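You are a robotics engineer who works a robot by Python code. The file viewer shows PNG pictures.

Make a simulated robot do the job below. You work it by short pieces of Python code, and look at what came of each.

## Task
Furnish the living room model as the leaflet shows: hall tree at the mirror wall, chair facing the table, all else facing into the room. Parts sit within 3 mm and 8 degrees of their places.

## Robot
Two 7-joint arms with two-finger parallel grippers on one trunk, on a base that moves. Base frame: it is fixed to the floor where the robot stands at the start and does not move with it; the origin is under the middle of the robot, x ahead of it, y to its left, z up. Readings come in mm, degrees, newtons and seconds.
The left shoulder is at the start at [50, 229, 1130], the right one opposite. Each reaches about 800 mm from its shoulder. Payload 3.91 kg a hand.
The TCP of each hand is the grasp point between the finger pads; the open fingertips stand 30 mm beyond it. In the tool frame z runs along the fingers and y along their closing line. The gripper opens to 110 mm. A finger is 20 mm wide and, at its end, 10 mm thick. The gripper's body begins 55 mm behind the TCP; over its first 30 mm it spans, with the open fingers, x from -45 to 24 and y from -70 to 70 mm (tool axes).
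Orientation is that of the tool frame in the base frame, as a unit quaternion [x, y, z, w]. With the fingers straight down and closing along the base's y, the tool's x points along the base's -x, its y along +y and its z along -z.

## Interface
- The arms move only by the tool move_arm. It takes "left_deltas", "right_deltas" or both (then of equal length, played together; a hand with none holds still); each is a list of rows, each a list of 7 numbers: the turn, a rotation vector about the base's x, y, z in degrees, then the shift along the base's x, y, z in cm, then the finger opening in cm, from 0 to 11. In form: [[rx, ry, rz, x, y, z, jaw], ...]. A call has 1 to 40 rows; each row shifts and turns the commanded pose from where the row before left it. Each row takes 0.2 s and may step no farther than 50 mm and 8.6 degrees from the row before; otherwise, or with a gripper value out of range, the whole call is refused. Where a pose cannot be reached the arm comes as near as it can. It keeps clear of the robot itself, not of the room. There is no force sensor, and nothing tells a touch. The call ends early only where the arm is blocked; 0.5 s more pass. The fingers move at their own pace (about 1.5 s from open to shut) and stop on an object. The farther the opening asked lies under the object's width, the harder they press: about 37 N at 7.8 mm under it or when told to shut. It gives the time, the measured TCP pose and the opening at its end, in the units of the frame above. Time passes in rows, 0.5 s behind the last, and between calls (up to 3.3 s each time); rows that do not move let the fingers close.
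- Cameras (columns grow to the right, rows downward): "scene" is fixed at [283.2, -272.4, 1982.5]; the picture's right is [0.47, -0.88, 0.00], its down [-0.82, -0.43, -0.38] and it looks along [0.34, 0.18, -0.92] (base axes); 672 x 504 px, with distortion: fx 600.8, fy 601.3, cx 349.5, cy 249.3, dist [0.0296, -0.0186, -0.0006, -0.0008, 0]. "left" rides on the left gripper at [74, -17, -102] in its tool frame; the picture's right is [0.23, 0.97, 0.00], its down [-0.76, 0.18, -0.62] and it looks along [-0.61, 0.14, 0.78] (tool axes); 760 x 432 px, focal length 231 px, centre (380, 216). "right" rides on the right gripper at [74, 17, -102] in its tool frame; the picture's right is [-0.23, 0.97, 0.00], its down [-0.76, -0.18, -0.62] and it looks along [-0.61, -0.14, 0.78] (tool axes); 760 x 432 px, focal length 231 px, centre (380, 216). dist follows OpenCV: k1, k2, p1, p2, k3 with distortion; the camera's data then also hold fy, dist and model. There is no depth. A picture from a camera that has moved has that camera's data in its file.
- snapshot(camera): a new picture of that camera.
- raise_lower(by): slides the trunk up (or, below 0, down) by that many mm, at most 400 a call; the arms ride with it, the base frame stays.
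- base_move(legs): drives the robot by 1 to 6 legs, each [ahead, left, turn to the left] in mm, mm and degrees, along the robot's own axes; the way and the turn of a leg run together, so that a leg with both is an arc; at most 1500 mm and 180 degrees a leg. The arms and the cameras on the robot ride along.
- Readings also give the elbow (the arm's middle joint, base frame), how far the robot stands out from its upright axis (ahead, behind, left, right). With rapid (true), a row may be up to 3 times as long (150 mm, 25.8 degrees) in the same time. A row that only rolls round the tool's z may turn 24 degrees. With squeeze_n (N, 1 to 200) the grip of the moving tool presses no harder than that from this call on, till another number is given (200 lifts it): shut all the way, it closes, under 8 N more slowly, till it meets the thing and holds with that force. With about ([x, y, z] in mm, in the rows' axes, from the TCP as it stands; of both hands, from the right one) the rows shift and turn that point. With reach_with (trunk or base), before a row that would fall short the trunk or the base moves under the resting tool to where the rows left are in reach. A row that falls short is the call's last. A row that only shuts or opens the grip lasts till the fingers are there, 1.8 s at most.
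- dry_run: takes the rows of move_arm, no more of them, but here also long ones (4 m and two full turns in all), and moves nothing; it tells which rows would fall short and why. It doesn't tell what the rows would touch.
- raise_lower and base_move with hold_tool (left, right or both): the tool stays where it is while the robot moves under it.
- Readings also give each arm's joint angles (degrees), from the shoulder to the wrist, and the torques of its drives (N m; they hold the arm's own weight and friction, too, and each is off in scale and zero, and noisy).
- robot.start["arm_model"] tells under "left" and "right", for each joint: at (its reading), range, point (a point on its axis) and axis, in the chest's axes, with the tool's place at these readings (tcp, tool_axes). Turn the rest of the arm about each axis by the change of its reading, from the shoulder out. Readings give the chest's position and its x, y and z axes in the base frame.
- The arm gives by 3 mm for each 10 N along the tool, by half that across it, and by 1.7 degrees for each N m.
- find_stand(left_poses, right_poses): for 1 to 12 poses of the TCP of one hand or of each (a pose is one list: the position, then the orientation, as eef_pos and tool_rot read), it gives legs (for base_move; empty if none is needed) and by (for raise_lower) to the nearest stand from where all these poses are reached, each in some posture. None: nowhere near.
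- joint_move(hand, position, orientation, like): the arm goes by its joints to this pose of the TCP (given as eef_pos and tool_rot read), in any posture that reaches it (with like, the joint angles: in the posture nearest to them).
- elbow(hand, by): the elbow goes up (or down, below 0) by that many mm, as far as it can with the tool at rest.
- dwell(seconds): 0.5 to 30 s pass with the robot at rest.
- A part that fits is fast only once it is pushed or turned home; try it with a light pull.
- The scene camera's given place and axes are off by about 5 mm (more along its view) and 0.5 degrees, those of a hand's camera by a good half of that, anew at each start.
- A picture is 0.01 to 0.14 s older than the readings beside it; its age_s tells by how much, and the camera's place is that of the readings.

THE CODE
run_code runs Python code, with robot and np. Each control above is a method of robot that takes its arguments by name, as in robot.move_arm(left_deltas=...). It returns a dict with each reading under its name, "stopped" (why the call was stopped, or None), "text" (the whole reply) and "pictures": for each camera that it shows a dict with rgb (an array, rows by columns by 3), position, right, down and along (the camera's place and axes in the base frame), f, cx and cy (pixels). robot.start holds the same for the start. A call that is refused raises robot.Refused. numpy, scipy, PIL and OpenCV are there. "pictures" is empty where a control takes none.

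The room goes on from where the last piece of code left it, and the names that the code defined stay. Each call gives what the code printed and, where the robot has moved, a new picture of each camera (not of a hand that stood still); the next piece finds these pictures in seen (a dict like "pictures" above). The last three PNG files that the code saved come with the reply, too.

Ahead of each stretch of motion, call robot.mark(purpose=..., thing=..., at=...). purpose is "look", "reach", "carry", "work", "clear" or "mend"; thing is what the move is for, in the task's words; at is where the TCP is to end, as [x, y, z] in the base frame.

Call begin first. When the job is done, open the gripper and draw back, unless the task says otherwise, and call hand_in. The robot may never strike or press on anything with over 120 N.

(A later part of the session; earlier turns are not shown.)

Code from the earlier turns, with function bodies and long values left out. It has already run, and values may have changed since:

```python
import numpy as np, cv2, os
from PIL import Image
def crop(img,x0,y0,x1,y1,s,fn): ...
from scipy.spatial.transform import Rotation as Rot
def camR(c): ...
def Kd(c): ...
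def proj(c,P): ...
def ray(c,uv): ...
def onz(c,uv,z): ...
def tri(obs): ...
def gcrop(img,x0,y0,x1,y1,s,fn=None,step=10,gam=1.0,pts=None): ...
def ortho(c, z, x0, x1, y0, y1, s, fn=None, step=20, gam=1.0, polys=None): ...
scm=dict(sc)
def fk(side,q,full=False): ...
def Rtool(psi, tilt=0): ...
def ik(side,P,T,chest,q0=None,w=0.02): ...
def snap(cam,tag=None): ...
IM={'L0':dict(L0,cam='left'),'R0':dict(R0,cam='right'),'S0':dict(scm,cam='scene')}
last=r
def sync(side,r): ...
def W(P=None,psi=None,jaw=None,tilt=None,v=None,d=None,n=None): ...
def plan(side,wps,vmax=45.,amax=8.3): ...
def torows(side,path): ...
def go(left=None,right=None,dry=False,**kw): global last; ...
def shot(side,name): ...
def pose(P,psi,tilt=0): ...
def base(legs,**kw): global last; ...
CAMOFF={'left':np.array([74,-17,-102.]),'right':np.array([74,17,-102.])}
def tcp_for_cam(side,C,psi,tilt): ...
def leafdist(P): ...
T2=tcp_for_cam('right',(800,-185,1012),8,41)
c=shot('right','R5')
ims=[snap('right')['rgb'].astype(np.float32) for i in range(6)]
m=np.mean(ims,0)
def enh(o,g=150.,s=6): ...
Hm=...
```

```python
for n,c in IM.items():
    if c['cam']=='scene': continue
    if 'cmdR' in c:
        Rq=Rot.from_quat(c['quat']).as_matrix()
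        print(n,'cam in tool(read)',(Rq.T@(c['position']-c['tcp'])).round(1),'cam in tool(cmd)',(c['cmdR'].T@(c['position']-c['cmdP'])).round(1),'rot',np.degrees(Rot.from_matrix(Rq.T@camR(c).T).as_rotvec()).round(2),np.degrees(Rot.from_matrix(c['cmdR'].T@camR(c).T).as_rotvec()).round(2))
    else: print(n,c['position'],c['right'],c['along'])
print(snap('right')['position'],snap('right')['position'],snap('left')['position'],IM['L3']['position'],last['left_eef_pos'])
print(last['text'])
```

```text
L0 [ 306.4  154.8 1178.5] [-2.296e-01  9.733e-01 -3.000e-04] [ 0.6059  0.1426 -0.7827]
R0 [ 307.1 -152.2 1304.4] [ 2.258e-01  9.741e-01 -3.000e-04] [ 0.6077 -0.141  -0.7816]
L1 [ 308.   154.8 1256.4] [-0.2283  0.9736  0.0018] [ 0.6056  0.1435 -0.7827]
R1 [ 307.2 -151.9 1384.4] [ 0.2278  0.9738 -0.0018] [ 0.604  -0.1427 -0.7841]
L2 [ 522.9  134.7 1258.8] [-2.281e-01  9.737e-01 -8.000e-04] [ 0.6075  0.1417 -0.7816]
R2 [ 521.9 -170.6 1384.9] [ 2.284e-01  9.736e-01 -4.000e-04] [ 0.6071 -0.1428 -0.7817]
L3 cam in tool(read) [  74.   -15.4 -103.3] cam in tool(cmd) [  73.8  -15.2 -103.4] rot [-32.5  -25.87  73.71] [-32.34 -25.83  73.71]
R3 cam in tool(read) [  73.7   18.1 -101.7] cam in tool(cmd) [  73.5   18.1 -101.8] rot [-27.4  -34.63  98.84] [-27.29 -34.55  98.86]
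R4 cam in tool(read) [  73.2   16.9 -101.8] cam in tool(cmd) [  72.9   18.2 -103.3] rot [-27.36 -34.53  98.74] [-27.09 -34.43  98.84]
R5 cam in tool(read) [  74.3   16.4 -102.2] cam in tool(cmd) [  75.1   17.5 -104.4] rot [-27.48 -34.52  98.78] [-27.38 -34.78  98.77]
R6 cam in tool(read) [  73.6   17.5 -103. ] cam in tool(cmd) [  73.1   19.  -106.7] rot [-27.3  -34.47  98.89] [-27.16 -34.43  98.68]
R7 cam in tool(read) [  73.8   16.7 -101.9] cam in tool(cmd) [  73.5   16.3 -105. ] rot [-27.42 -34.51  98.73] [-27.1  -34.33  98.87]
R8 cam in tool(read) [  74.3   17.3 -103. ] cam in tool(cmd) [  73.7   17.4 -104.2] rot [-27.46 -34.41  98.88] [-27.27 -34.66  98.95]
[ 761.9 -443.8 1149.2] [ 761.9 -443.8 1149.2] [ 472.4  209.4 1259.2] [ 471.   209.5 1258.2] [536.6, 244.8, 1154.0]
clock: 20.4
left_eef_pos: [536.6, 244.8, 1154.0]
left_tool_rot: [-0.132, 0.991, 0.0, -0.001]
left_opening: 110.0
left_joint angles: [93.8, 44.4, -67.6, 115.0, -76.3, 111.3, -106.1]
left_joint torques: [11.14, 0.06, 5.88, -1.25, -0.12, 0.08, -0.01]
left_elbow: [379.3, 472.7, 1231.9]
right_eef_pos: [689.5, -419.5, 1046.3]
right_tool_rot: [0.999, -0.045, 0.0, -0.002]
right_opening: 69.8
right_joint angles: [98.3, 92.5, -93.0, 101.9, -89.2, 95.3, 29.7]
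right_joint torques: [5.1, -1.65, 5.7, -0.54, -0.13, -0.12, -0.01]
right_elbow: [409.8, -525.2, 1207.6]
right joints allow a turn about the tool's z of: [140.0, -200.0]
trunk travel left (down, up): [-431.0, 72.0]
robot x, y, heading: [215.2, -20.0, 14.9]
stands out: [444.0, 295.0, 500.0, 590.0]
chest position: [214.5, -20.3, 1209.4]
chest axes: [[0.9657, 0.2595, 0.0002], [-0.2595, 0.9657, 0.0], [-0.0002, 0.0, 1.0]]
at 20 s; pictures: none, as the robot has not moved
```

```python
from scipy.ndimage import map_coordinates
from scipy.sparse import lil_matrix
def Rz(a): 
    a=np.radians(a);return np.array([[np.cos(a),-np.sin(a),0],[np.sin(a),np.cos(a),0],[0,0,1.]])
ROOM=dict(x=688.,y=-33.,z=875.,yaw=-1.7,d=3.)
_pk={'bookL':(807,832,106,137),'sofa':(775,831,-22,90),'bookR':(800,826,-71,-40),'sideW':(794,821,-201,-111),'otto':(717,756,-17,28),'ctable':(733,773,-166,-108),'arm':(700,760,87,139),'night':(644,682,111,142),'hall':(561,627,116,145),'table':(556,635,51,93),'chair':(578,608,4,33),'bench':(547,575,-81,-23),'spkS':(544,570,-138,-113),'spkB':(555,593,-209,-182),'sideD':(617,718,-210,-177)}
PK={}
for k,(a,b,c_,d) in _pk.items():
    p=Rz(1.7)@np.array([(a+b)/2-688,(c_+d)/2+33,0]);PK[k]=np.array([p[0],p[1],b-a,d-c_],float)
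def r2w(p,RM=None):
    RM=RM or ROOM
    return np.array(p,float)@Rz(RM['yaw']).T+np.array([RM['x'],RM['y'],RM['z']])
def w2r(p): return (np.array(p,float)-np.array([ROOM['x'],ROOM['y'],ROOM['z']]))@Rz(ROOM['yaw'])
# boxes: (centre, R, half)
def rbox(x0,x1,y0,y1,z0,z1): return (r2w([(x0+x1)/2,(y0+y1)/2,(z0+z1)/2]),Rz(ROOM['yaw']),np.array([x1-x0,y1-y0,z1-z0])/2)
def walls(): return [rbox(-150,149,177,184,0,26),rbox(-150,149,-185,-178,0,26),rbox(142,149,-185,184,0,26),rbox(-25,80,177,184,0,105)]
def hit(C,P,boxes,m=0.):
    P=np.atleast_2d(P);h=np.zeros(len(P),bool)
    for (c,R,hf) in boxes:
        o=(C-c)@R;d=(P-C)@R;d=np.where(np.abs(d)<1e-9,1e-9,d)
        t1=(-hf-m-o)/d;t2=(hf+m-o)/d
        a=np.minimum(t1,t2).max(1);b=np.maximum(t1,t2).min(1)
        h|=(a<b)&(a<1-1e-3)&(b>0)
    return h
# nominal camera mount in the tool frame
def _mount(s):
    sg=1 if s=='right' else -1
    a=np.array([-0.6075,-0.142*sg,0.7818]);r_=np.array([-0.2278*sg,0.9737,0]);d=np.cross(a,r_)
    M=np.array([r_,d,a]);U,_,Vt=np.linalg.svd(M);return U@Vt
MOUNT={s:_mount(s) for s in ('left','right')}
def toolpose(c):
    # best estimate of the tool pose from readings (camera data and TCP reading averaged)
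    s=c['cam'];R=camR(c).T@MOUNT[s]
    if 'quat' in c: R=Rot.from_matrix(np.array([R,Rot.from_quat(c['quat']).as_matrix()])).mean().as_matrix()
    P=c['position']-R@CAMOFF[s]
    if 'tcp' in c: P=(P+c['tcp'])/2
    return P,R
HE={'left':np.zeros(6),'right':np.zeros(6),'scene':np.zeros(6)}
BIAS={'left':0.,'right':0.,'scene':0.}
STAND={0:np.zeros(3)};DEV={};STOF={}
def rv(v): return Rot.from_rotvec(np.radians(v)).as_matrix()
def toolfix(n,dev=None,st=None):
    c=IM[n]
    if 'tp' not in c: c['tp']=toolpose(c)
    P,R=c['tp'];dev=DEV.get(n,np.zeros(6)) if dev is None else dev
    st=STAND[STOF[n]] if st is None else st
    o=np.array([214,-20,0.])
    P=Rz(st[2])@(P-o)+o+np.r_[st[:2],0];R=Rz(st[2])@R
    return P+dev[:3],rv(dev[3:])@R
def C(n,he=None,dev=None,st=None):
    c=IM[n];s=c['cam'];he=HE[s] if he is None else he
    o=dict(c)
    if s=='scene':
        o['position']=c['position']+he[:3];M=camR(c)@rv(he[3:]).T
    else:
        P,R=toolfix(n,dev,st)
        o['position']=P+R@(CAMOFF[s]+he[:3]);M=(R@rv(he[3:])@MOUNT[s].T).T;o['P']=P;o['R']=R
    o['right'],o['down'],o['along']=M
    return o
def gripboxes(c):
    if c['cam']=='scene': return []
    P,R=c['P'],c['R'];w=c.get('open',110)/2
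    B=[(P+R@np.array([0,s*(w+6),-12.]),R,np.array([13,8,44.])) for s in (1,-1)]
    B+=[(P+R@np.array([0,s*(w+10),-28.]),R,np.array([15,13,32.])) for s in (1,-1)]
    B.append((P+R@np.array([-10,0,-95.]),R,np.array([37,74,43.])))
    return B
def edge_search(img,uv,nrm,rng,sign=1,chan=None):
    # img float HxWx3; returns offset along nrm, strength
    t=np.arange(-rng-1,rng+1.01,0.25);tan=np.stack([-nrm[:,1],nrm[:,0]],1)
    prof=0
    chs=[chan] if chan is not None else [0,1,2]
    prof=[]
    for ch in chs:
        a=0
        for k in (-0.7,0,0.7):
            q=uv[:,None,:]+nrm[:,None,:]*t[None,:,None]+k*tan[:,None,:]
            a=a+map_coordinates(img[...,ch],[q[...,1],q[...,0]],order=1,mode='nearest')/3
        prof.append(a)
    prof=np.array(prof)
    from scipy.ndimage import gaussian_filter1d
    g=gaussian_filter1d(prof,2.0,axis=2,order=1,mode='nearest')*4
    g=g[0]*sign if chan is not None else np.sqrt((g**2).mean(0))
    gi=g[:,4:-4];i=gi.argmax(1);k=np.arange(len(uv))
    a,b,c_=g[k,i+3],g[k,i+4],g[k,i+5]
    ok=(b>=a)&(b>=c_)
    den=a-2*b+c_;off=np.where(den<-1e-9,0.5*(a-c_)/np.where(den<-1e-9,den,-1),0)
    return t[i+4]+np.clip(off,-1,1)*0.25,np.where(ok,b,0)
SIDES=[(1,0),(-1,0),(0,1),(0,-1)]
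OCC={}   # per picture: extra boxes
SKIP={}  # per picture: pockets to skip
def pocket_pts(pk,side,t,low,d):
    sx,sy=side
    x=pk[...,0]+np.where(sx!=0,sx,t)*pk[...,2]/2;y=pk[...,1]+np.where(sy!=0,sy,t)*pk[...,3]/2
    return np.stack([x,y,-d*low+0*x],-1)
def measure_pockets(n,rng=3):
    c=C(n);img=c['rgb'].astype(np.float32);Cr=w2r(c['position']);out=[]
    boxes=walls()+gripboxes(c)+OCC.get(n,[])
    for ki,(k,pk) in enumerate(PK.items()):
        if k in SKIP.get(n,()): continue
        for (sx,sy) in SIDES:
            e=pk[0]+sx*pk[2]/2 if sx else pk[1]+sy*pk[3]/2
            low=float(((e-Cr[0])*sx if sx else (e-Cr[1])*sy)>0)
            L=pk[3] if sx else pk[2]
            m=max(3,int(L/5));t=np.linspace(-1+9/L,1-9/L,m)
            p=pocket_pts(pk,(sx,sy),t,low,ROOM['d']);Pw=r2w(p)
            if ((Pw-c['position'])@c['along']).min()<20: continue
            uv=proj(c,Pw);uv2=proj(c,r2w(p+np.array([abs(sy),abs(sx),0])*.5));uv3=proj(c,r2w(p-np.array([sx,sy,0])*.5))
            tn=uv2-uv;tn/=np.linalg.norm(tn,axis=1)[:,None];nr=np.stack([-tn[:,1],tn[:,0]],1);nr*=np.sign(((uv3-uv)*nr).sum(1))[:,None]
            H,Wd=img.shape[:2]
            ok=(uv[:,0]>4)&(uv[:,0]<Wd-5)&(uv[:,1]>4)&(uv[:,1]<H-5)&~hit(c['position'],Pw+[0,0,0],boxes,1.0)&~hit(c['position'],r2w(p+np.array([sx,sy,0])*1.5),boxes,0.)
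            if not ok.any(): continue
            off,st=edge_search(img,uv[ok],nr[ok],rng,1,2)
            for tt,u,nn,o,s in zip(t[ok],uv[ok],nr[ok],off,st):
                if s>7: out.append((ki,sx,sy,tt,low,*(u+nn*o),*nn))
    return np.array(out).reshape(-1,9)
def pres(c,ob,PKa,RM,bias):
    p=pocket_pts(PKa[ob[:,0].astype(int)],(ob[:,1],ob[:,2]),ob[:,3],ob[:,4],RM['d'])
    return ((proj(c,r2w(p,RM))-ob[:,5:7])*ob[:,7:9]).sum(1)+bias
def show_pockets(n,fn,s=2,box=None,ob=None):
    c=C(n);x0,y0,x1,y1=box or (0,0,c['rgb'].shape[1],c['rgb'].shape[0])
    im=gcrop(c['rgb'],x0,y0,x1,y1,s,step=20)
    for k,pk in PK.items():
        q=r2w([[pk[0]+a*pk[2]/2,pk[1]+b*pk[3]/2,0] for a,b in ((1,1),(1,-1),(-1,-1),(-1,1))])
        if ((q-c['position'])@c['along']).min()<20: continue
        cv2.polylines(im,[np.round((proj(c,q)-[x0,y0]+.5)*s*16-8).astype(np.int32)],True,(0,255,0),1,cv2.LINE_AA,4)
    if ob is not None:
        for p in ob[:,5:7]: cv2.circle(im,(int((p[0]-x0+.5)*s),int((p[1]-y0+.5)*s)),1,(255,0,0),-1)
    Image.fromarray(im).save(fn)
for n in IM: STOF[n]=0 if n[1:] in('0','1') else 1 if n[1:]=='2' else 2
STAND[1]=np.zeros(3);STAND[2]=np.zeros(3)
for n,f in (('R6','a'),('L2','b'),('R3','c')):
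    ob=measure_pockets(n,4);print(n,len(ob));show_pockets(n,f+'.png',2,(0,0,760,260),ob)
```

```text
R6 217
L2 364
R3 424
at 20 s; pictures: a.png, b.png, c.png
```

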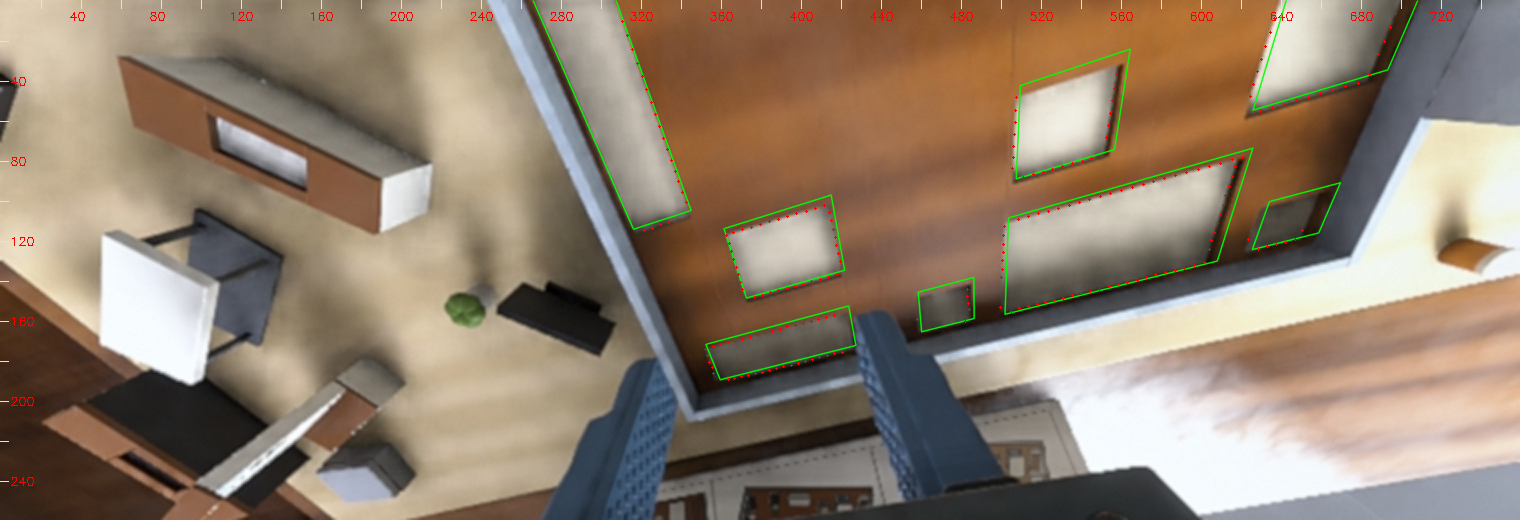

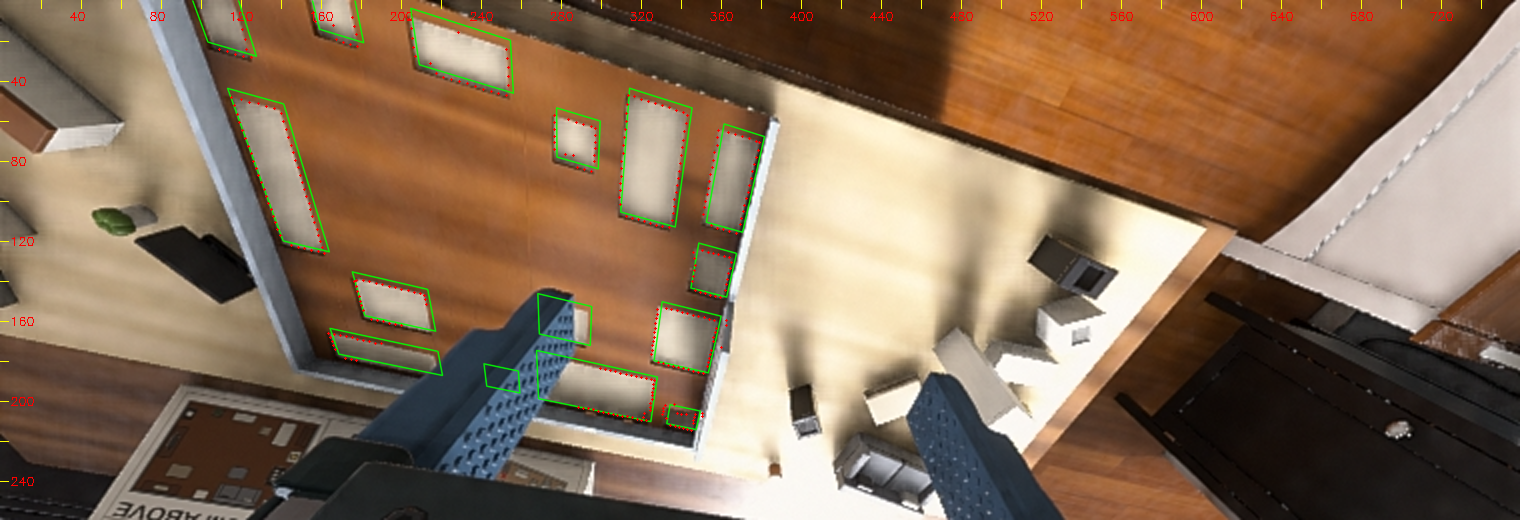

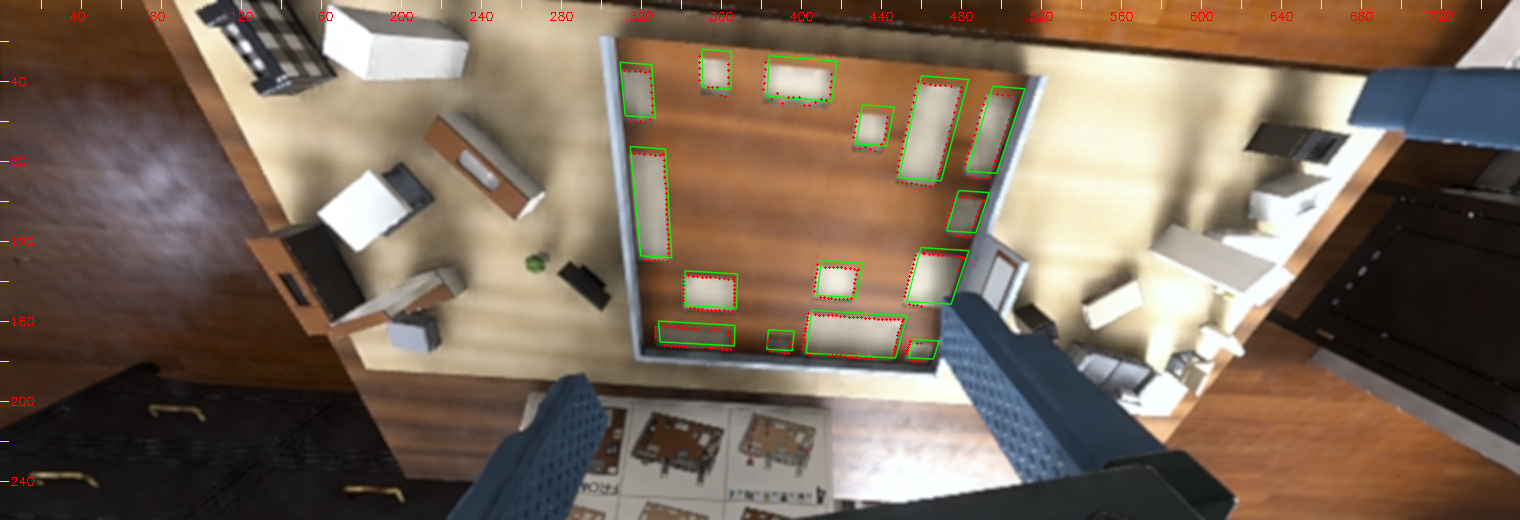

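```python
OBS={};TIE={}   # TIE: name -> {pic:(u,v)}
TP={}
GAUGE=2
def ba(names,verbose=True,fixpk=False):
    hn=[n for n in names if IM[n]['cam']!='scene']
    ties={k:{n:uv for n,uv in v.items() if n in names} for k,v in TIE.items()};ties={k:v for k,v in ties.items() if len(v)>=2}
    for k,v in ties.items():
        if k not in TP: TP[k]=tri([(C(n),uv) for n,uv in v.items()])[0]
    blocks=[('room',np.array([ROOM[k] for k in ('x','y','z','yaw','d')])),('pk',np.array(list(PK.values())).ravel())]
    blocks+=[('he'+s,HE[s]) for s in HE]+[('b'+s,np.array([BIAS[s]])) for s in BIAS]+[('st%d'%k,v) for k,v in STAND.items()]+[('dev'+n,DEV.get(n,np.zeros(6))) for n in hn]+[('tp'+k,TP[k]) for k in ties]
    idx={};o=0
    for k,v in blocks: idx[k]=np.arange(o,o+len(v));o+=len(v)
    x=np.concatenate([v for k,v in blocks]).astype(float);pk0=x[idx['pk']].copy()
    def cam(x,n):
        s=IM[n]['cam']
        return C(n,x[idx['he'+s]]) if s=='scene' else C(n,x[idx['he'+s]],x[idx['dev'+n]],x[idx['st%d'%STOF[n]]])
    def camkeys(n):
        s=IM[n]['cam'];return ['he'+s]+([] if s=='scene' else ['dev'+n,'st%d'%STOF[n]])
    terms=[]
    for n in names:
        ob=OBS.get(n)
        tk=[k for k,v in ties.items() if n in v]
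        if ob is not None and len(ob):
            def f(x,n=n,ob=ob):
                RM=dict(zip(('x','y','z','yaw','d'),x[idx['room']]))
                return pres(cam(x,n),ob,x[idx['pk']].reshape(-1,4),RM,x[idx['b'+IM[n]['cam']]][0])/0.6
            used=np.unique(ob[:,0].astype(int))
            cols=np.concatenate([idx[k] for k in camkeys(n)+['room','b'+IM[n]['cam']]]+[idx['pk'].reshape(-1,4)[used].ravel()])
            terms.append((f,cols,0.7,n))
        if tk:
            def f(x,n=n,tk=tk): return ((proj(cam(x,n),np.array([x[idx['tp'+k]] for k in tk]))-np.array([ties[k][n] for k in tk]))/0.5).ravel()
            terms.append((f,np.concatenate([idx[k] for k in camkeys(n)]+[idx['tp'+k] for k in tk]),2.0,n+'t'))
    sig=np.full(len(x),1e3);mu=x.copy()
    sig[idx['pk']]=5
    for s in HE:
        sig[idx['he'+s]]=[5,5,8,.5,.5,.5] if s=='scene' else [2.5,2.5,2.5,.3,.3,.3];mu[idx['he'+s]]=0
        sig[idx['b'+s]]=.5;mu[idx['b'+s]]=0
    for k in STAND: sig[idx['st%d'%k]]=[.01,.01,.001] if k==GAUGE else [1.5,1.5,.15];mu[idx['st%d'%k]]=0
    for n in hn: sig[idx['dev'+n]]=[.6,.6,.6,.08,.08,.08];mu[idx['dev'+n]]=0
    for it in range(4):
        A=np.diag(1/sig**2);b=-(x-mu)/sig**2
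        for f,cols,sc_,n in terms:
            r0=f(x);J=np.empty((len(r0),len(cols)))
            for j,cj in enumerate(cols):
                x2=x.copy();x2[cj]+=1e-3;J[:,j]=(f(x2)-r0)/1e-3
            w=1/(1+(r0/sc_)**2)
            A[np.ix_(cols,cols)]+=J.T@(J*w[:,None]);b[cols]-=J.T@(w*r0)
        x=x+np.linalg.solve(A,b)
    sd=np.sqrt(np.diag(np.linalg.inv(A)))
    ROOM.update(zip(('x','y','z','yaw','d'),x[idx['room']]))
    for k,v in zip(PK,x[idx['pk']].reshape(-1,4)): PK[k]=v
    for s in HE: HE[s]=x[idx['he'+s]];BIAS[s]=x[idx['b'+s]][0]
    for k in STAND: STAND[k]=x[idx['st%d'%k]]
    for n in hn: DEV[n]=x[idx['dev'+n]]
    for k in ties: TP[k]=x[idx['tp'+k]]
    if verbose:
        print({k:round(v,2) for k,v in ROOM.items()},{k:round(v,2) for k,v in BIAS.items()})
        for s in HE: print(s,HE[s].round(2),sd[idx['he'+s]].round(2))
        print({k:v.round(2) for k,v in STAND.items()})
        print(' '.join('%s:%.2f'%(n,np.median(np.abs(f(x)))*.6) for f,cols,sc_,n in terms))
np.set_printoptions(suppress=True,linewidth=170)
OCC['S0']=[(np.array([380,-169,1380.]),np.eye(3),np.array([60,70,140.]))]
names=['S0','L0','R0','L1','R1','L2','R2','L3','R3','R6','R8']
for rng in (5,3,2,1.5):
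    for n in names: OBS[n]=measure_pockets(n,rng)
    ba(names,verbose=rng<2)
for k,v in PK.items(): print(k,v.round(1),r2w([v[0],v[1],0]).round(1))
for n in names[1:]: print(n,DEV[n].round(2),len(OBS[n]))
show_pockets('R6','a.png',3,(240,0,760,220),OBS['R6']);show_pockets('R8','b.png',4,(0,20,300,290),OBS['R8']);show_pockets('L2','c.png',4,(60,0,400,240),OBS['L2'])
```

```text
{'x': np.float64(692.47), 'y': np.float64(-33.68), 'z': np.float64(874.39), 'yaw': np.float64(-1.98), 'd': np.float64(4.32)} {'left': np.float64(0.01), 'right': np.float64(-0.11), 'scene': np.float64(0.11)}
left [-1.22  2.17  0.51  0.02 -0.03 -0.07] [1.3  1.21 1.78 0.08 0.09 0.14]
right [-2.01 -0.24 -0.46 -0.2   0.16 -0.22] [0.66 0.6  1.77 0.06 0.07 0.14]
scene [ 3.63  0.44  0.57 -0.11 -0.07  0.11] [3.67 3.87 3.33 0.18 0.19 0.15]
{0: array([ 0.36,  0.1 , -0.04]), 1: array([-0.63, -0.41,  0.02]), 2: array([-0.,  0., -0.])}
S0:0.13 L0:0.09 R0:0.13 L1:0.13 R1:0.13 L2:0.11 R2:0.11 L3:0.11 R3:0.11 R6:0.09 R8:0.10
bookL [126.  158.3  25.7  31.2] [823.9 120.2 874.4]
sofa [111.9  71.   55.1 112.9] [806.8  33.4 874.4]
bookR [126.  -17.7  25.9  31.5] [817.8 -55.8 874.4]
sideW [ 125.3 -119.6   28.2   91.6] [ 813.6 -157.6  874.4]
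otto [47.  40.2 36.8 45.2] [740.9   4.9 874.4]
ctable [  69.2 -101.7   39.3   57.3] [ 758.2 -137.7  874.4]
arm [ 37.  147.9  59.1  53.2] [734.5 112.9 874.4]
night [-30.6 159.1  37.2  31. ] [667.4 126.4 874.4]
hall [-100.5  160.1   65.3   29.4] [597.6 129.8 874.4]
table [-96.6 102.2  78.8  41.4] [599.4  71.8 874.4]
chair [-96.7  48.2  28.7  29.4] [597.5  17.8 874.4]
bench [-126.5  -23.7   26.6   59.1] [565.2 -53.  874.4]
spkS [-127.4  -97.7   24.6   25.2] [ 561.7 -126.9  874.4]
spkB [-108.3 -165.4   36.7   25.3] [ 578.5 -195.3  874.4]
sideD [ -14.3 -161.4  101.    33.5] [ 672.6 -194.5  874.4]
L0 [ 0.32 -0.16 -0.01  0.03 -0.02  0.  ] 47
R0 [-0.27 -0.06 -0.26 -0.01  0.04 -0.02] 76
L1 [-0.47  0.    0.31 -0.06  0.02 -0.  ] 125
R1 [ 0.48  0.23  0.1   0.02 -0.06 -0.01] 136
L2 [-0.26  0.09 -0.59  0.07  0.06  0.02] 362
R2 [ 0.16 -0.15 -0.55 -0.07  0.02 -0.03] 391
L3 [ 0.42  0.31  0.26 -0.03 -0.08 -0.01] 285
R3 [-0.6   0.08  0.38  0.01  0.07  0.04] 450
R6 [ 0.22 -0.32  0.04  0.03 -0.06  0.03] 253
R8 [-0.05 -0.03  0.32 -0.   -0.01 -0.  ] 324
at 20 s; pictures: a.png, b.png, c.png
```

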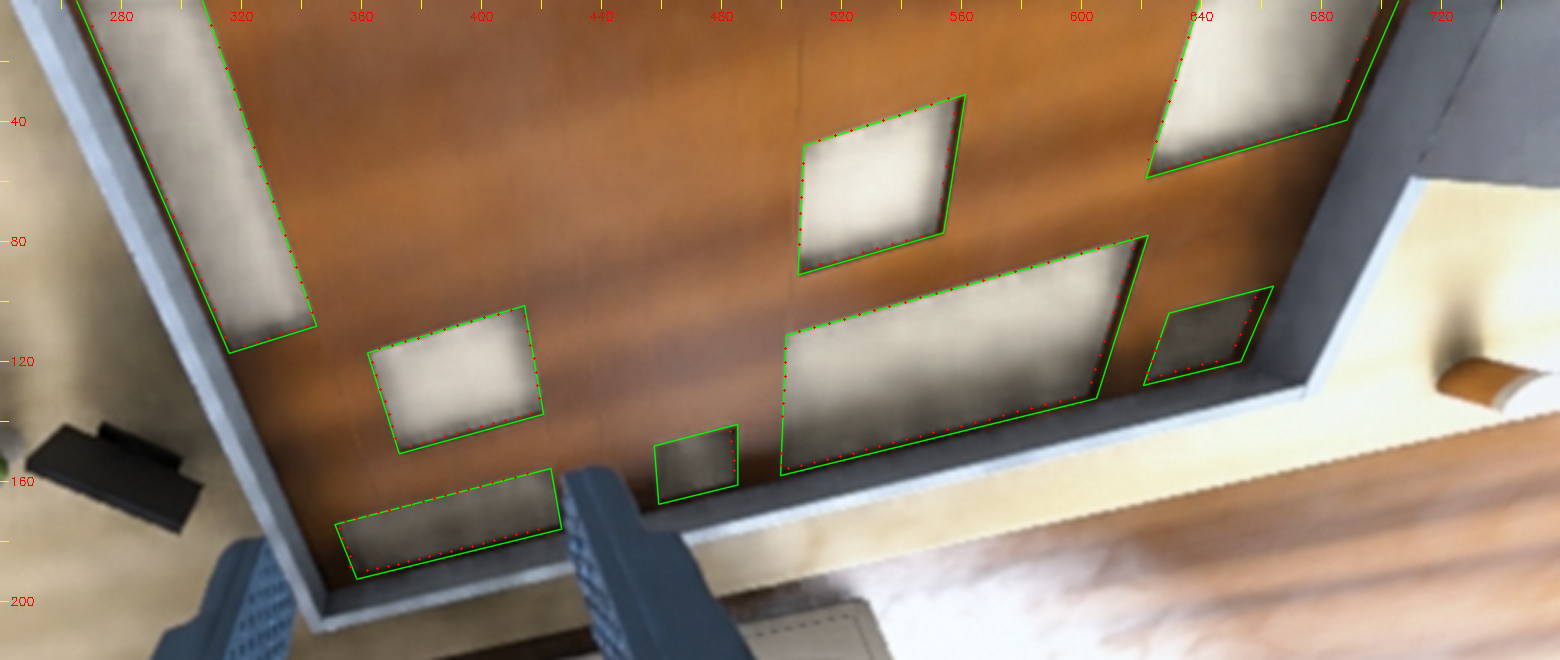

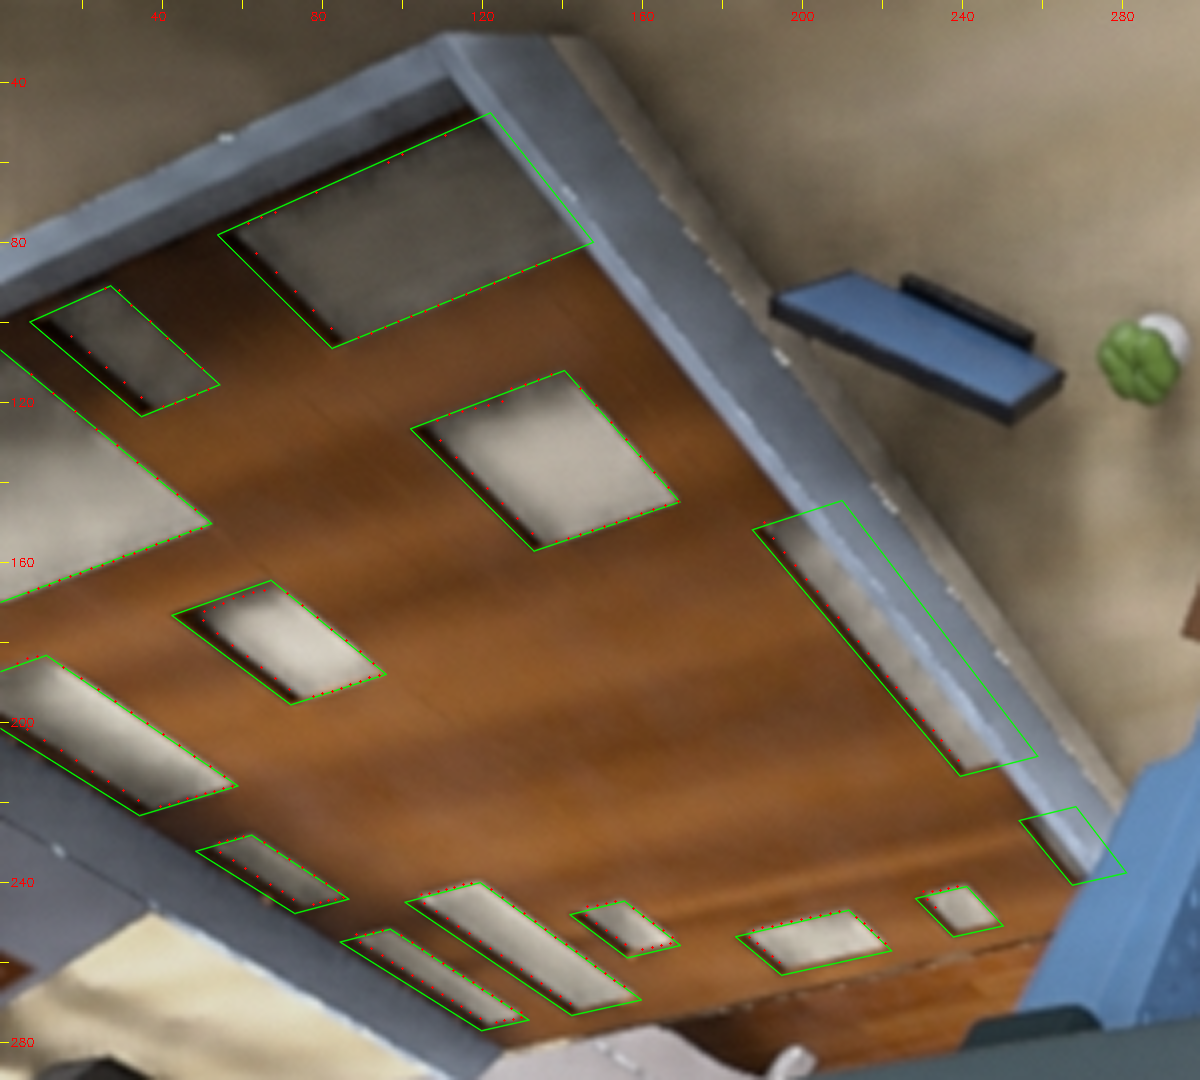

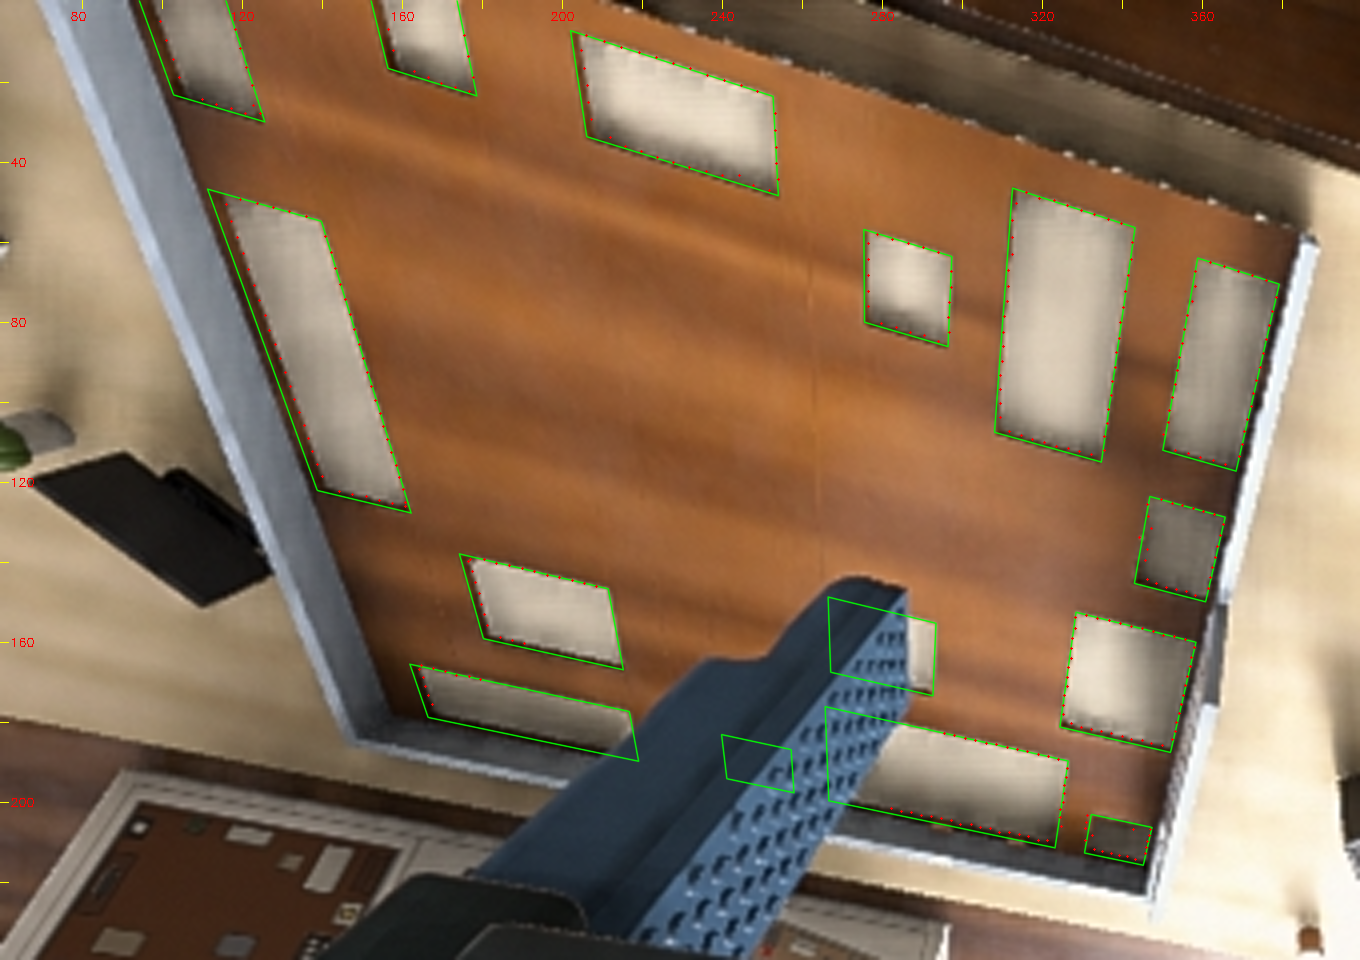

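```python
gcrop(IM['R6']['rgb'],10,10,320,285,4,'a.png')
gcrop(IM['R7']['rgb'],140,0,510,265,4,'b.png')
gcrop(IM['R8']['rgb'],180,0,580,270,4,'c.png')
```

```text
at 20 s; pictures: a.png, b.png, c.png
```

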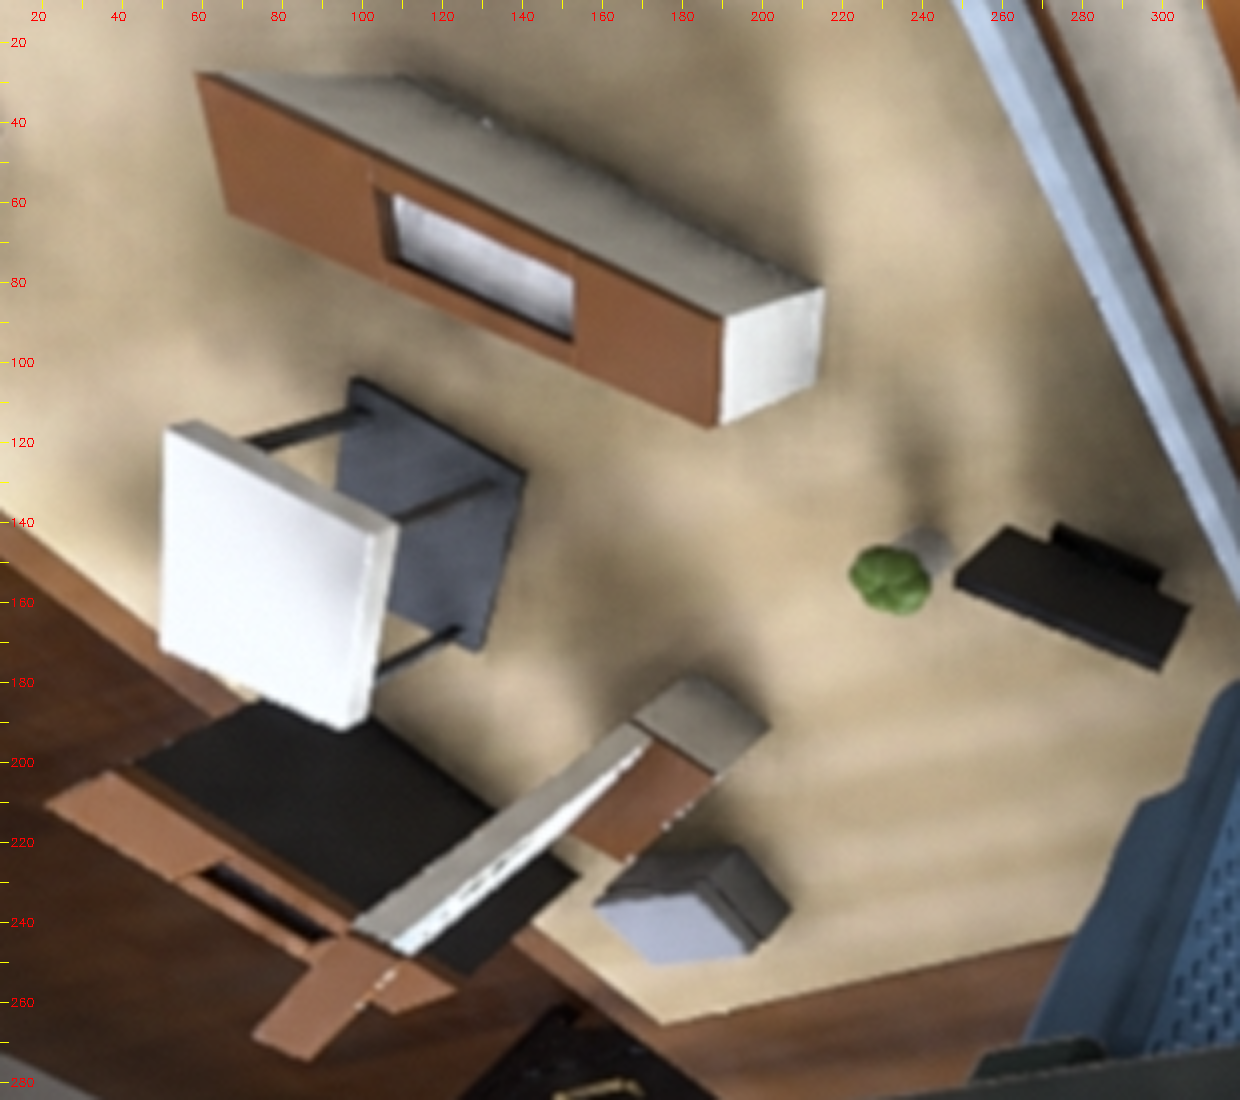

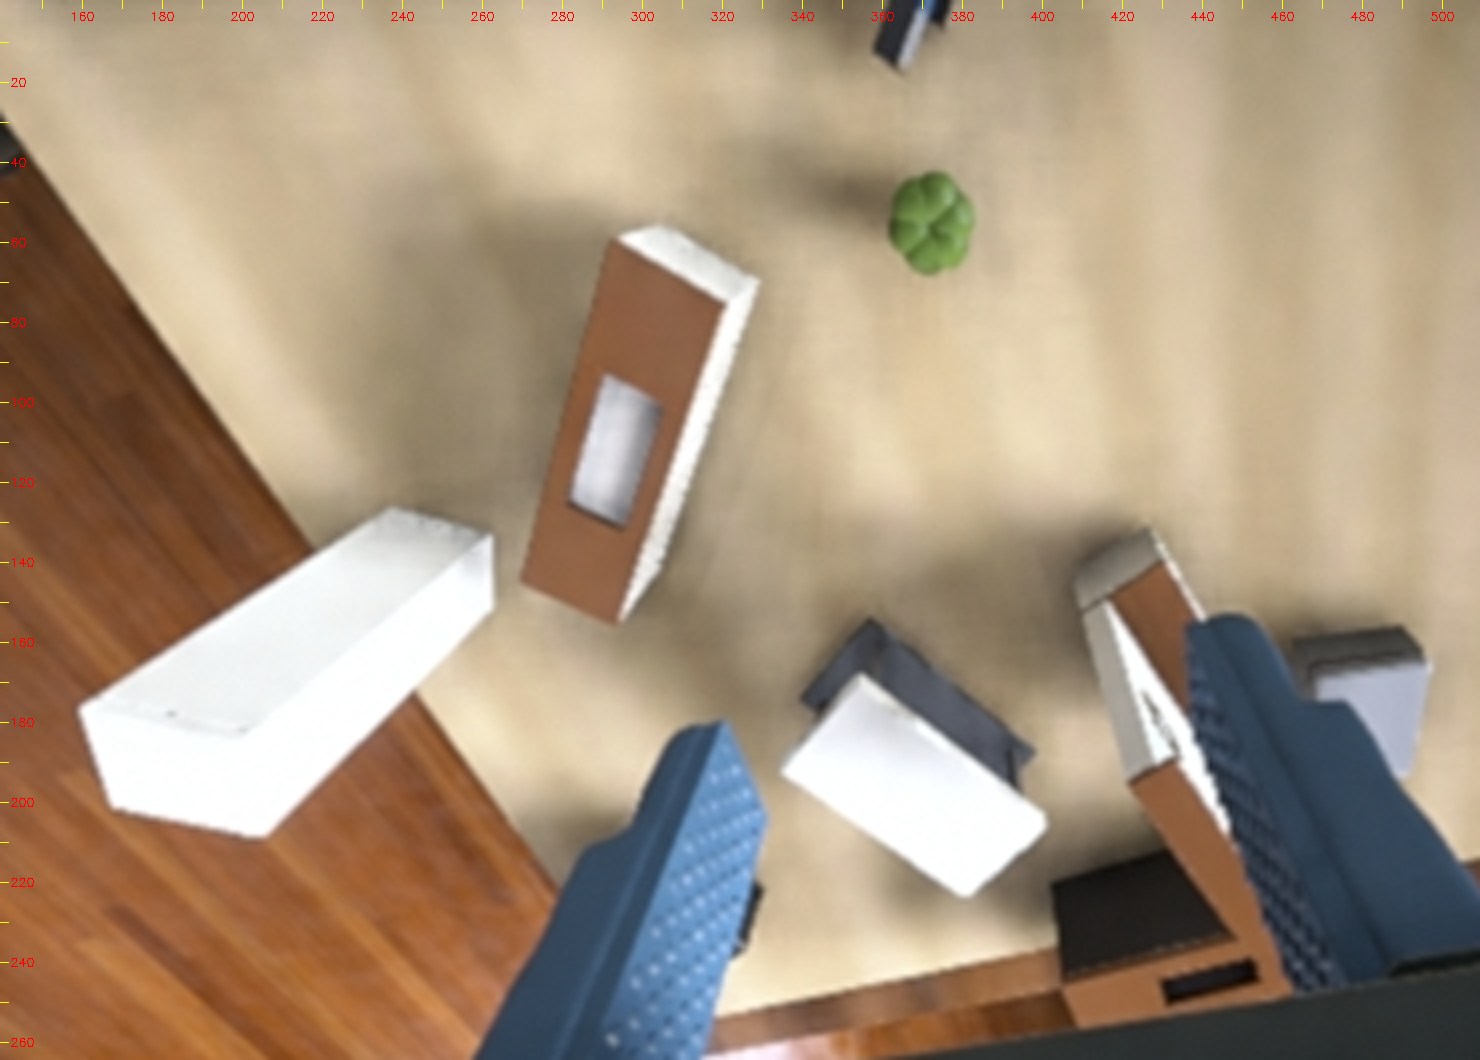

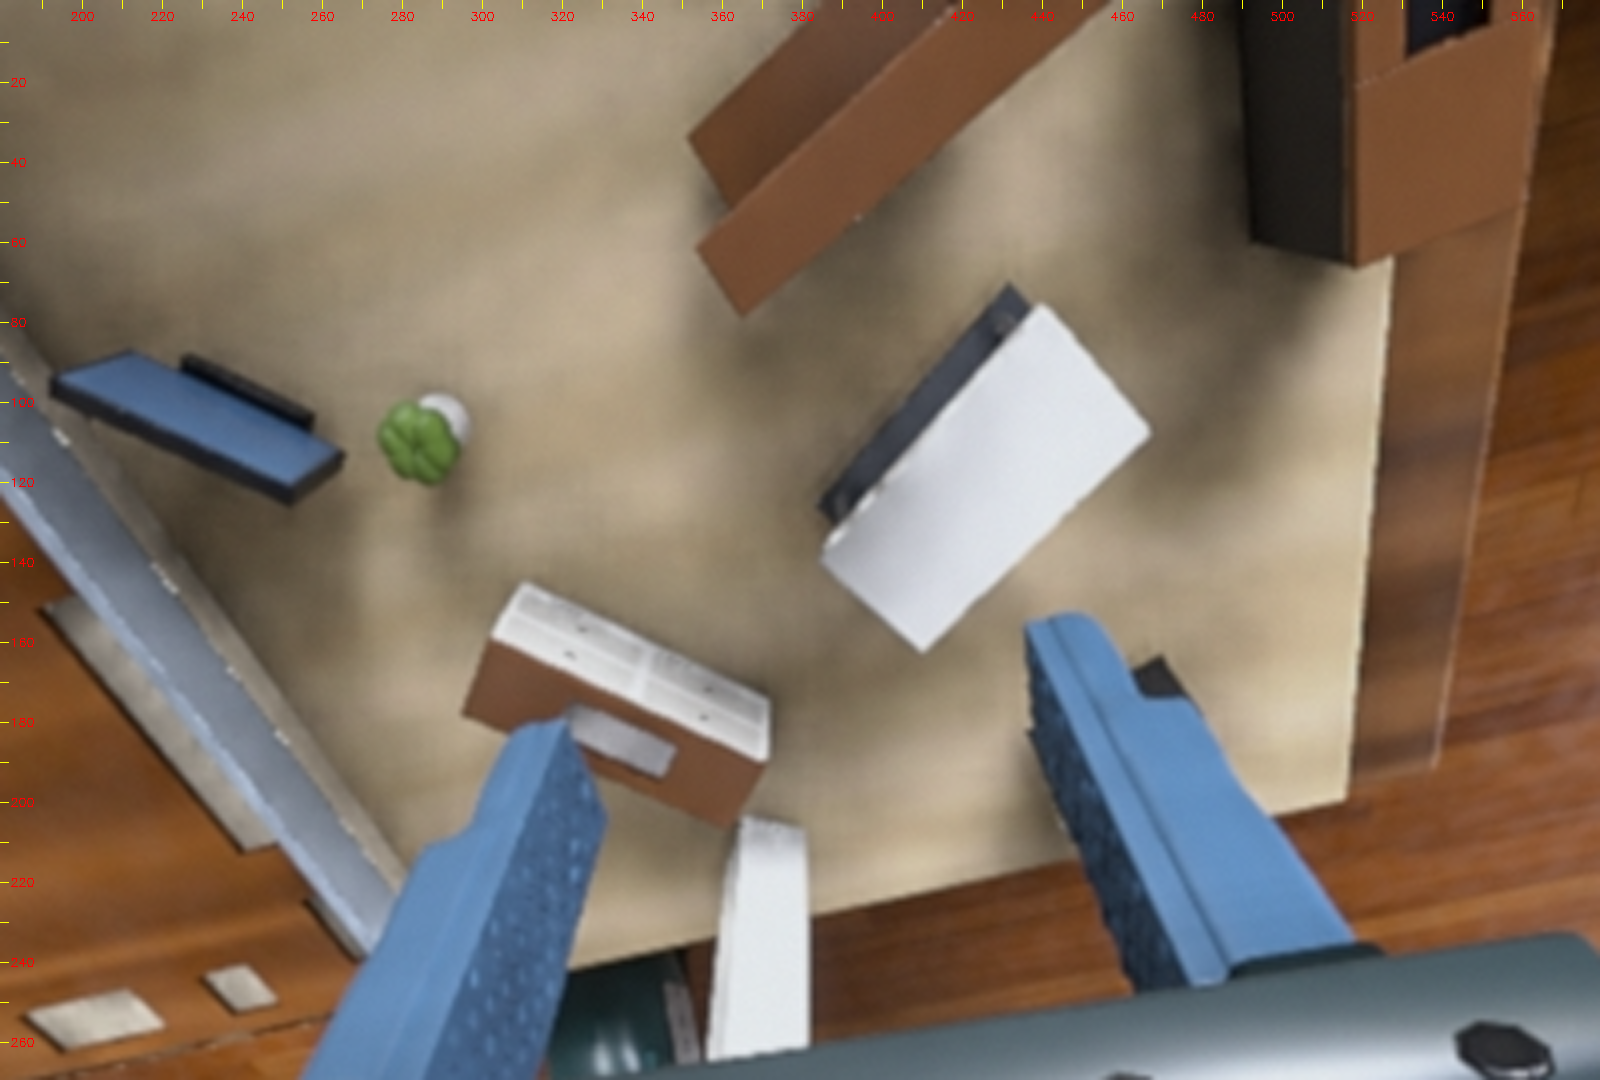

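```python
def px(o,s): return lambda X,Y:(o[0]+X/s-.5,o[1]+Y/s-.5)
a,b,c_=px((10,10),4),px((140,0),4),px((180,0),4)
T={'swA':{'R6':a(720,320),'R7':b(612,237),'R8':c_(462,712)},'swB':{'R6':a(712,430),'R7':b(724,303),'R8':c_(492,640)},
'swC':{'R6':a(196,74),'R7':b(520,581)},'swD':{'R6':a(228,211),'R7':b(617,627),'R8':c_(768,762)},
'swBb':{'R6':a(817,382),'R7':b(759,281),'R8':c_(524,582)},'swAb':{'R6':a(824,287),'R7':b(662,224)},
'tb1':{'R6':a(372,538),'R7':b(860,678),'R8':c_(822,558)},'tb2':{'R6':a(165,431),'R7':b(781,771),'R8':c_(921,653)},
'tb3':{'R6':a(160,648),'R7':b(966,898),'R8':c_(1151,432)},'tb4':{'R6':a(345,730),'R7':b(1048,824),'R8':c_(1043,304)},
'htb':{'R6':a(350,938),'R7':b(1128,783),'R8':c_(742,317)},'htf':{'R6':a(392,960),'R7':b(1172,762),'R8':c_(694,248)},
'htseat':{'R6':a(712,776),'R7':b(1163,562),'R8':c_(688,138)},
'sdtop':{'R6':a(110,772),'R7':b(1063,988),'R8':c_(1355,268)},'sdbot':{'R7':b(1051,883),'R8':c_(1252,241)},
'tv1':{'R6':a(958,585),'R7':b(902,74),'R8':c_(290,490)},
}
TIE.update(T)
names=['S0','L0','R0','L1','R1','L2','R2','L3','R3','R6','R7','R8']
STOF['R7']=2
ba(names)
for k in T: print(k,TP[k].round(1),[np.round(proj(C(n),TP[k])[0]-uv,1) for n,uv in T[k].items()])
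print(DEV['R7'].round(2))
def Tr(**o): 
    P,res=tri([(C(n),uv) for n,uv in o.items()]);return P.round(1),res
def Z(n,uv,z): return onz(C(n),uv,z).round(1)
s=px((430,240),5);r2=px((180,50),6)
print('book top',Tr(S0=s(143,656),R7=b(240,738)),Tr(S0=s(222,614),R7=b(265,837)),Tr(S0=s(260,677),R7=b(111,807)),Tr(S0=s(182,720),R7=b(79,710)))
print('book bot',Z('R7',[b(394,506),b(494,534),b(494,608)],854.5))
print('otto',Z('R6',[a(594,905),a(697,893),a(752,952),a(660,965)],876),Z('R6',[a(737,845),a(793,909)],854.5),Tr(R6=a(752,952),S0=s(733,205)))
print('arm',Z('S0',[s(430,818),s(420,975)],854.5),Tr(S0=s(475,800),R2=r2(290,385)),Tr(S0=s(603,838),R2=r2(258,422)),Tr(S0=s(592,995),R2=r2(110,272)))
gcrop(scm['rgb'],490,385,570,455,14,'a.png',gam=0.7)
gcrop(IM['R3']['rgb'],90,0,240,60,10,'b.png',gam=0.7)
gcrop(IM['R2']['rgb'],190,60,305,125,12,'c.png',gam=0.7)
```

```text
{'x': np.float64(692.69), 'y': np.float64(-33.86), 'z': np.float64(874.7), 'yaw': np.float64(-1.92), 'd': np.float64(4.31)} {'left': np.float64(0.02), 'right': np.float64(-0.09), 'scene': np.float64(0.12)}
left [-1.23  1.54  0.45  0.02 -0.03 -0.12] [1.21 1.12 1.78 0.08 0.09 0.14]
right [-2.11 -0.83 -0.48 -0.21  0.14 -0.28] [0.53 0.51 1.77 0.05 0.06 0.13]
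scene [ 4.03  0.35 -0.   -0.12 -0.09  0.15] [3.66 3.86 3.29 0.18 0.19 0.14]
{0: array([ 0.65,  0.1 , -0.04]), 1: array([-0.44, -0.22,  0.02]), 2: array([-0.,  0., -0.])}
S0:0.12 L0:0.09 R0:0.13 L1:0.14 R1:0.12 L2:0.11 R2:0.11 L3:0.11 R3:0.12 R6:0.09 R6t:0.21 R7t:0.10 R8:0.11 R8t:0.29
swA [ 661.6 -302.3  900.7] [array([-0.3, -0.2]), array([ 0.1, -0.2]), array([-0.1, -0.3])]
swB [ 679.8 -321.9  901.3] [array([-0. , -0.5]), array([0.3, 0.3]), array([-1.1, -0.1])]
swC [ 597.  -363.3  903.6] [array([0., 0.]), array([-0.1,  0.1])]
swD [ 614.  -384.1  901.5] [array([0.4, 0.1]), array([-0.1,  0.3]), array([0.2, 1.5])]
swBb [ 679.7 -321.7  856.4] [array([-0.1,  0.1]), array([-0.3, -0.1]), array([ 0. , -0.3])]
swAb [ 661.4 -302.5  857.1] [array([0., 0.]), array([-0.1,  0. ])]
tb1 [ 674.5 -420.2  906.5] [array([ 0.1, -0.1]), array([0. , 2.1]), array([-0.2, -0. ])]
tb2 [ 641.  -438.9  907.9] [array([-0.2, -0.2]), array([ 0.1, -0. ]), array([-0.2, -0.4])]
tb3 [ 679.3 -505.9  907. ] [array([-0., -0.]), array([-0.1, -0. ]), array([-0. , -0.1])]
tb4 [ 714.  -485.2  906.7] [array([0.4, 0.1]), array([0. , 0.4]), array([0.1, 0.3])]
htb [ 741.7 -426.6  980.4] [array([-0.8, -2. ]), array([-0. , -0.1]), array([-0.4, -0.8])]
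htf [ 751.9 -423.2  982.3] [array([0.4, 0.4]), array([0.2, 0. ]), array([0.2, 0.4])]
htseat [ 766.8 -418.6  888.3] [array([0.4, 0.4]), array([-0. ,  0.1]), array([0.2, 0.2])]
sdtop [ 702.1 -547.2  917.7] [array([0.2, 0.4]), array([-0.2, -0.4]), array([0.3, 0.3])]
sdbot [ 702.5 -547.5  859. ] [array([-0.,  0.]), array([-0., -0.])]
tv1 [ 732.7 -293.6  898.2] [array([-0.2,  0.4]), array([-1.2, -3.9]), array([ 0.4, -1. ])]
[-0.66 -0.15  0.46  0.    0.05  0.03]
book top (array([ 552. , -351.6,  967.6]), [array([5.7, 1.7]), array([-8.9, -9.1])]) (array([ 569.6, -365.1,  997.3]), [array([5. , 1.1]), array([-8.3, -7.8])]) (array([ 551.5, -366.3, 1001.8]), [array([-5.8, -1.9]), array([9.9, 9.7])]) (array([ 533.9, -352.2,  976.4]), [array([-5.3, -2.2]), array([8.8, 9.2])])
book bot [[ 545.2 -341.1  854.5]
 [ 569.7 -358.1  854.5]
 [ 554.8 -379.1  854.5]]
otto [[ 804.9 -524.   876. ]
 [ 812.  -481.5  876. ]
 [ 844.1 -486.2  876. ]
 [ 838.7 -527.4  876. ]] [[ 807.8 -475.4  854.5]
 [ 842.6 -480.1  854.5]] (array([ 839.8, -477.3,  882.5]), [array([-0., -0.]), array([ 0., -0.])])
arm [[ 575.2 -466.6  854.5]
 [ 522.1 -484.2  854.5]] (array([ 570.7, -464.8,  938.4]), [array([ 1.7, -1.8]), array([-0.4, -2.5])]) (array([ 588.4, -516.7,  890.4]), [array([-0.1,  0.1]), array([0. , 0.1])]) (array([ 536.6, -532.1,  892.2]), [array([ 0.1, -0.1]), array([-0. , -0.2])])
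at 20 s; pictures: a.png, b.png, c.png
```

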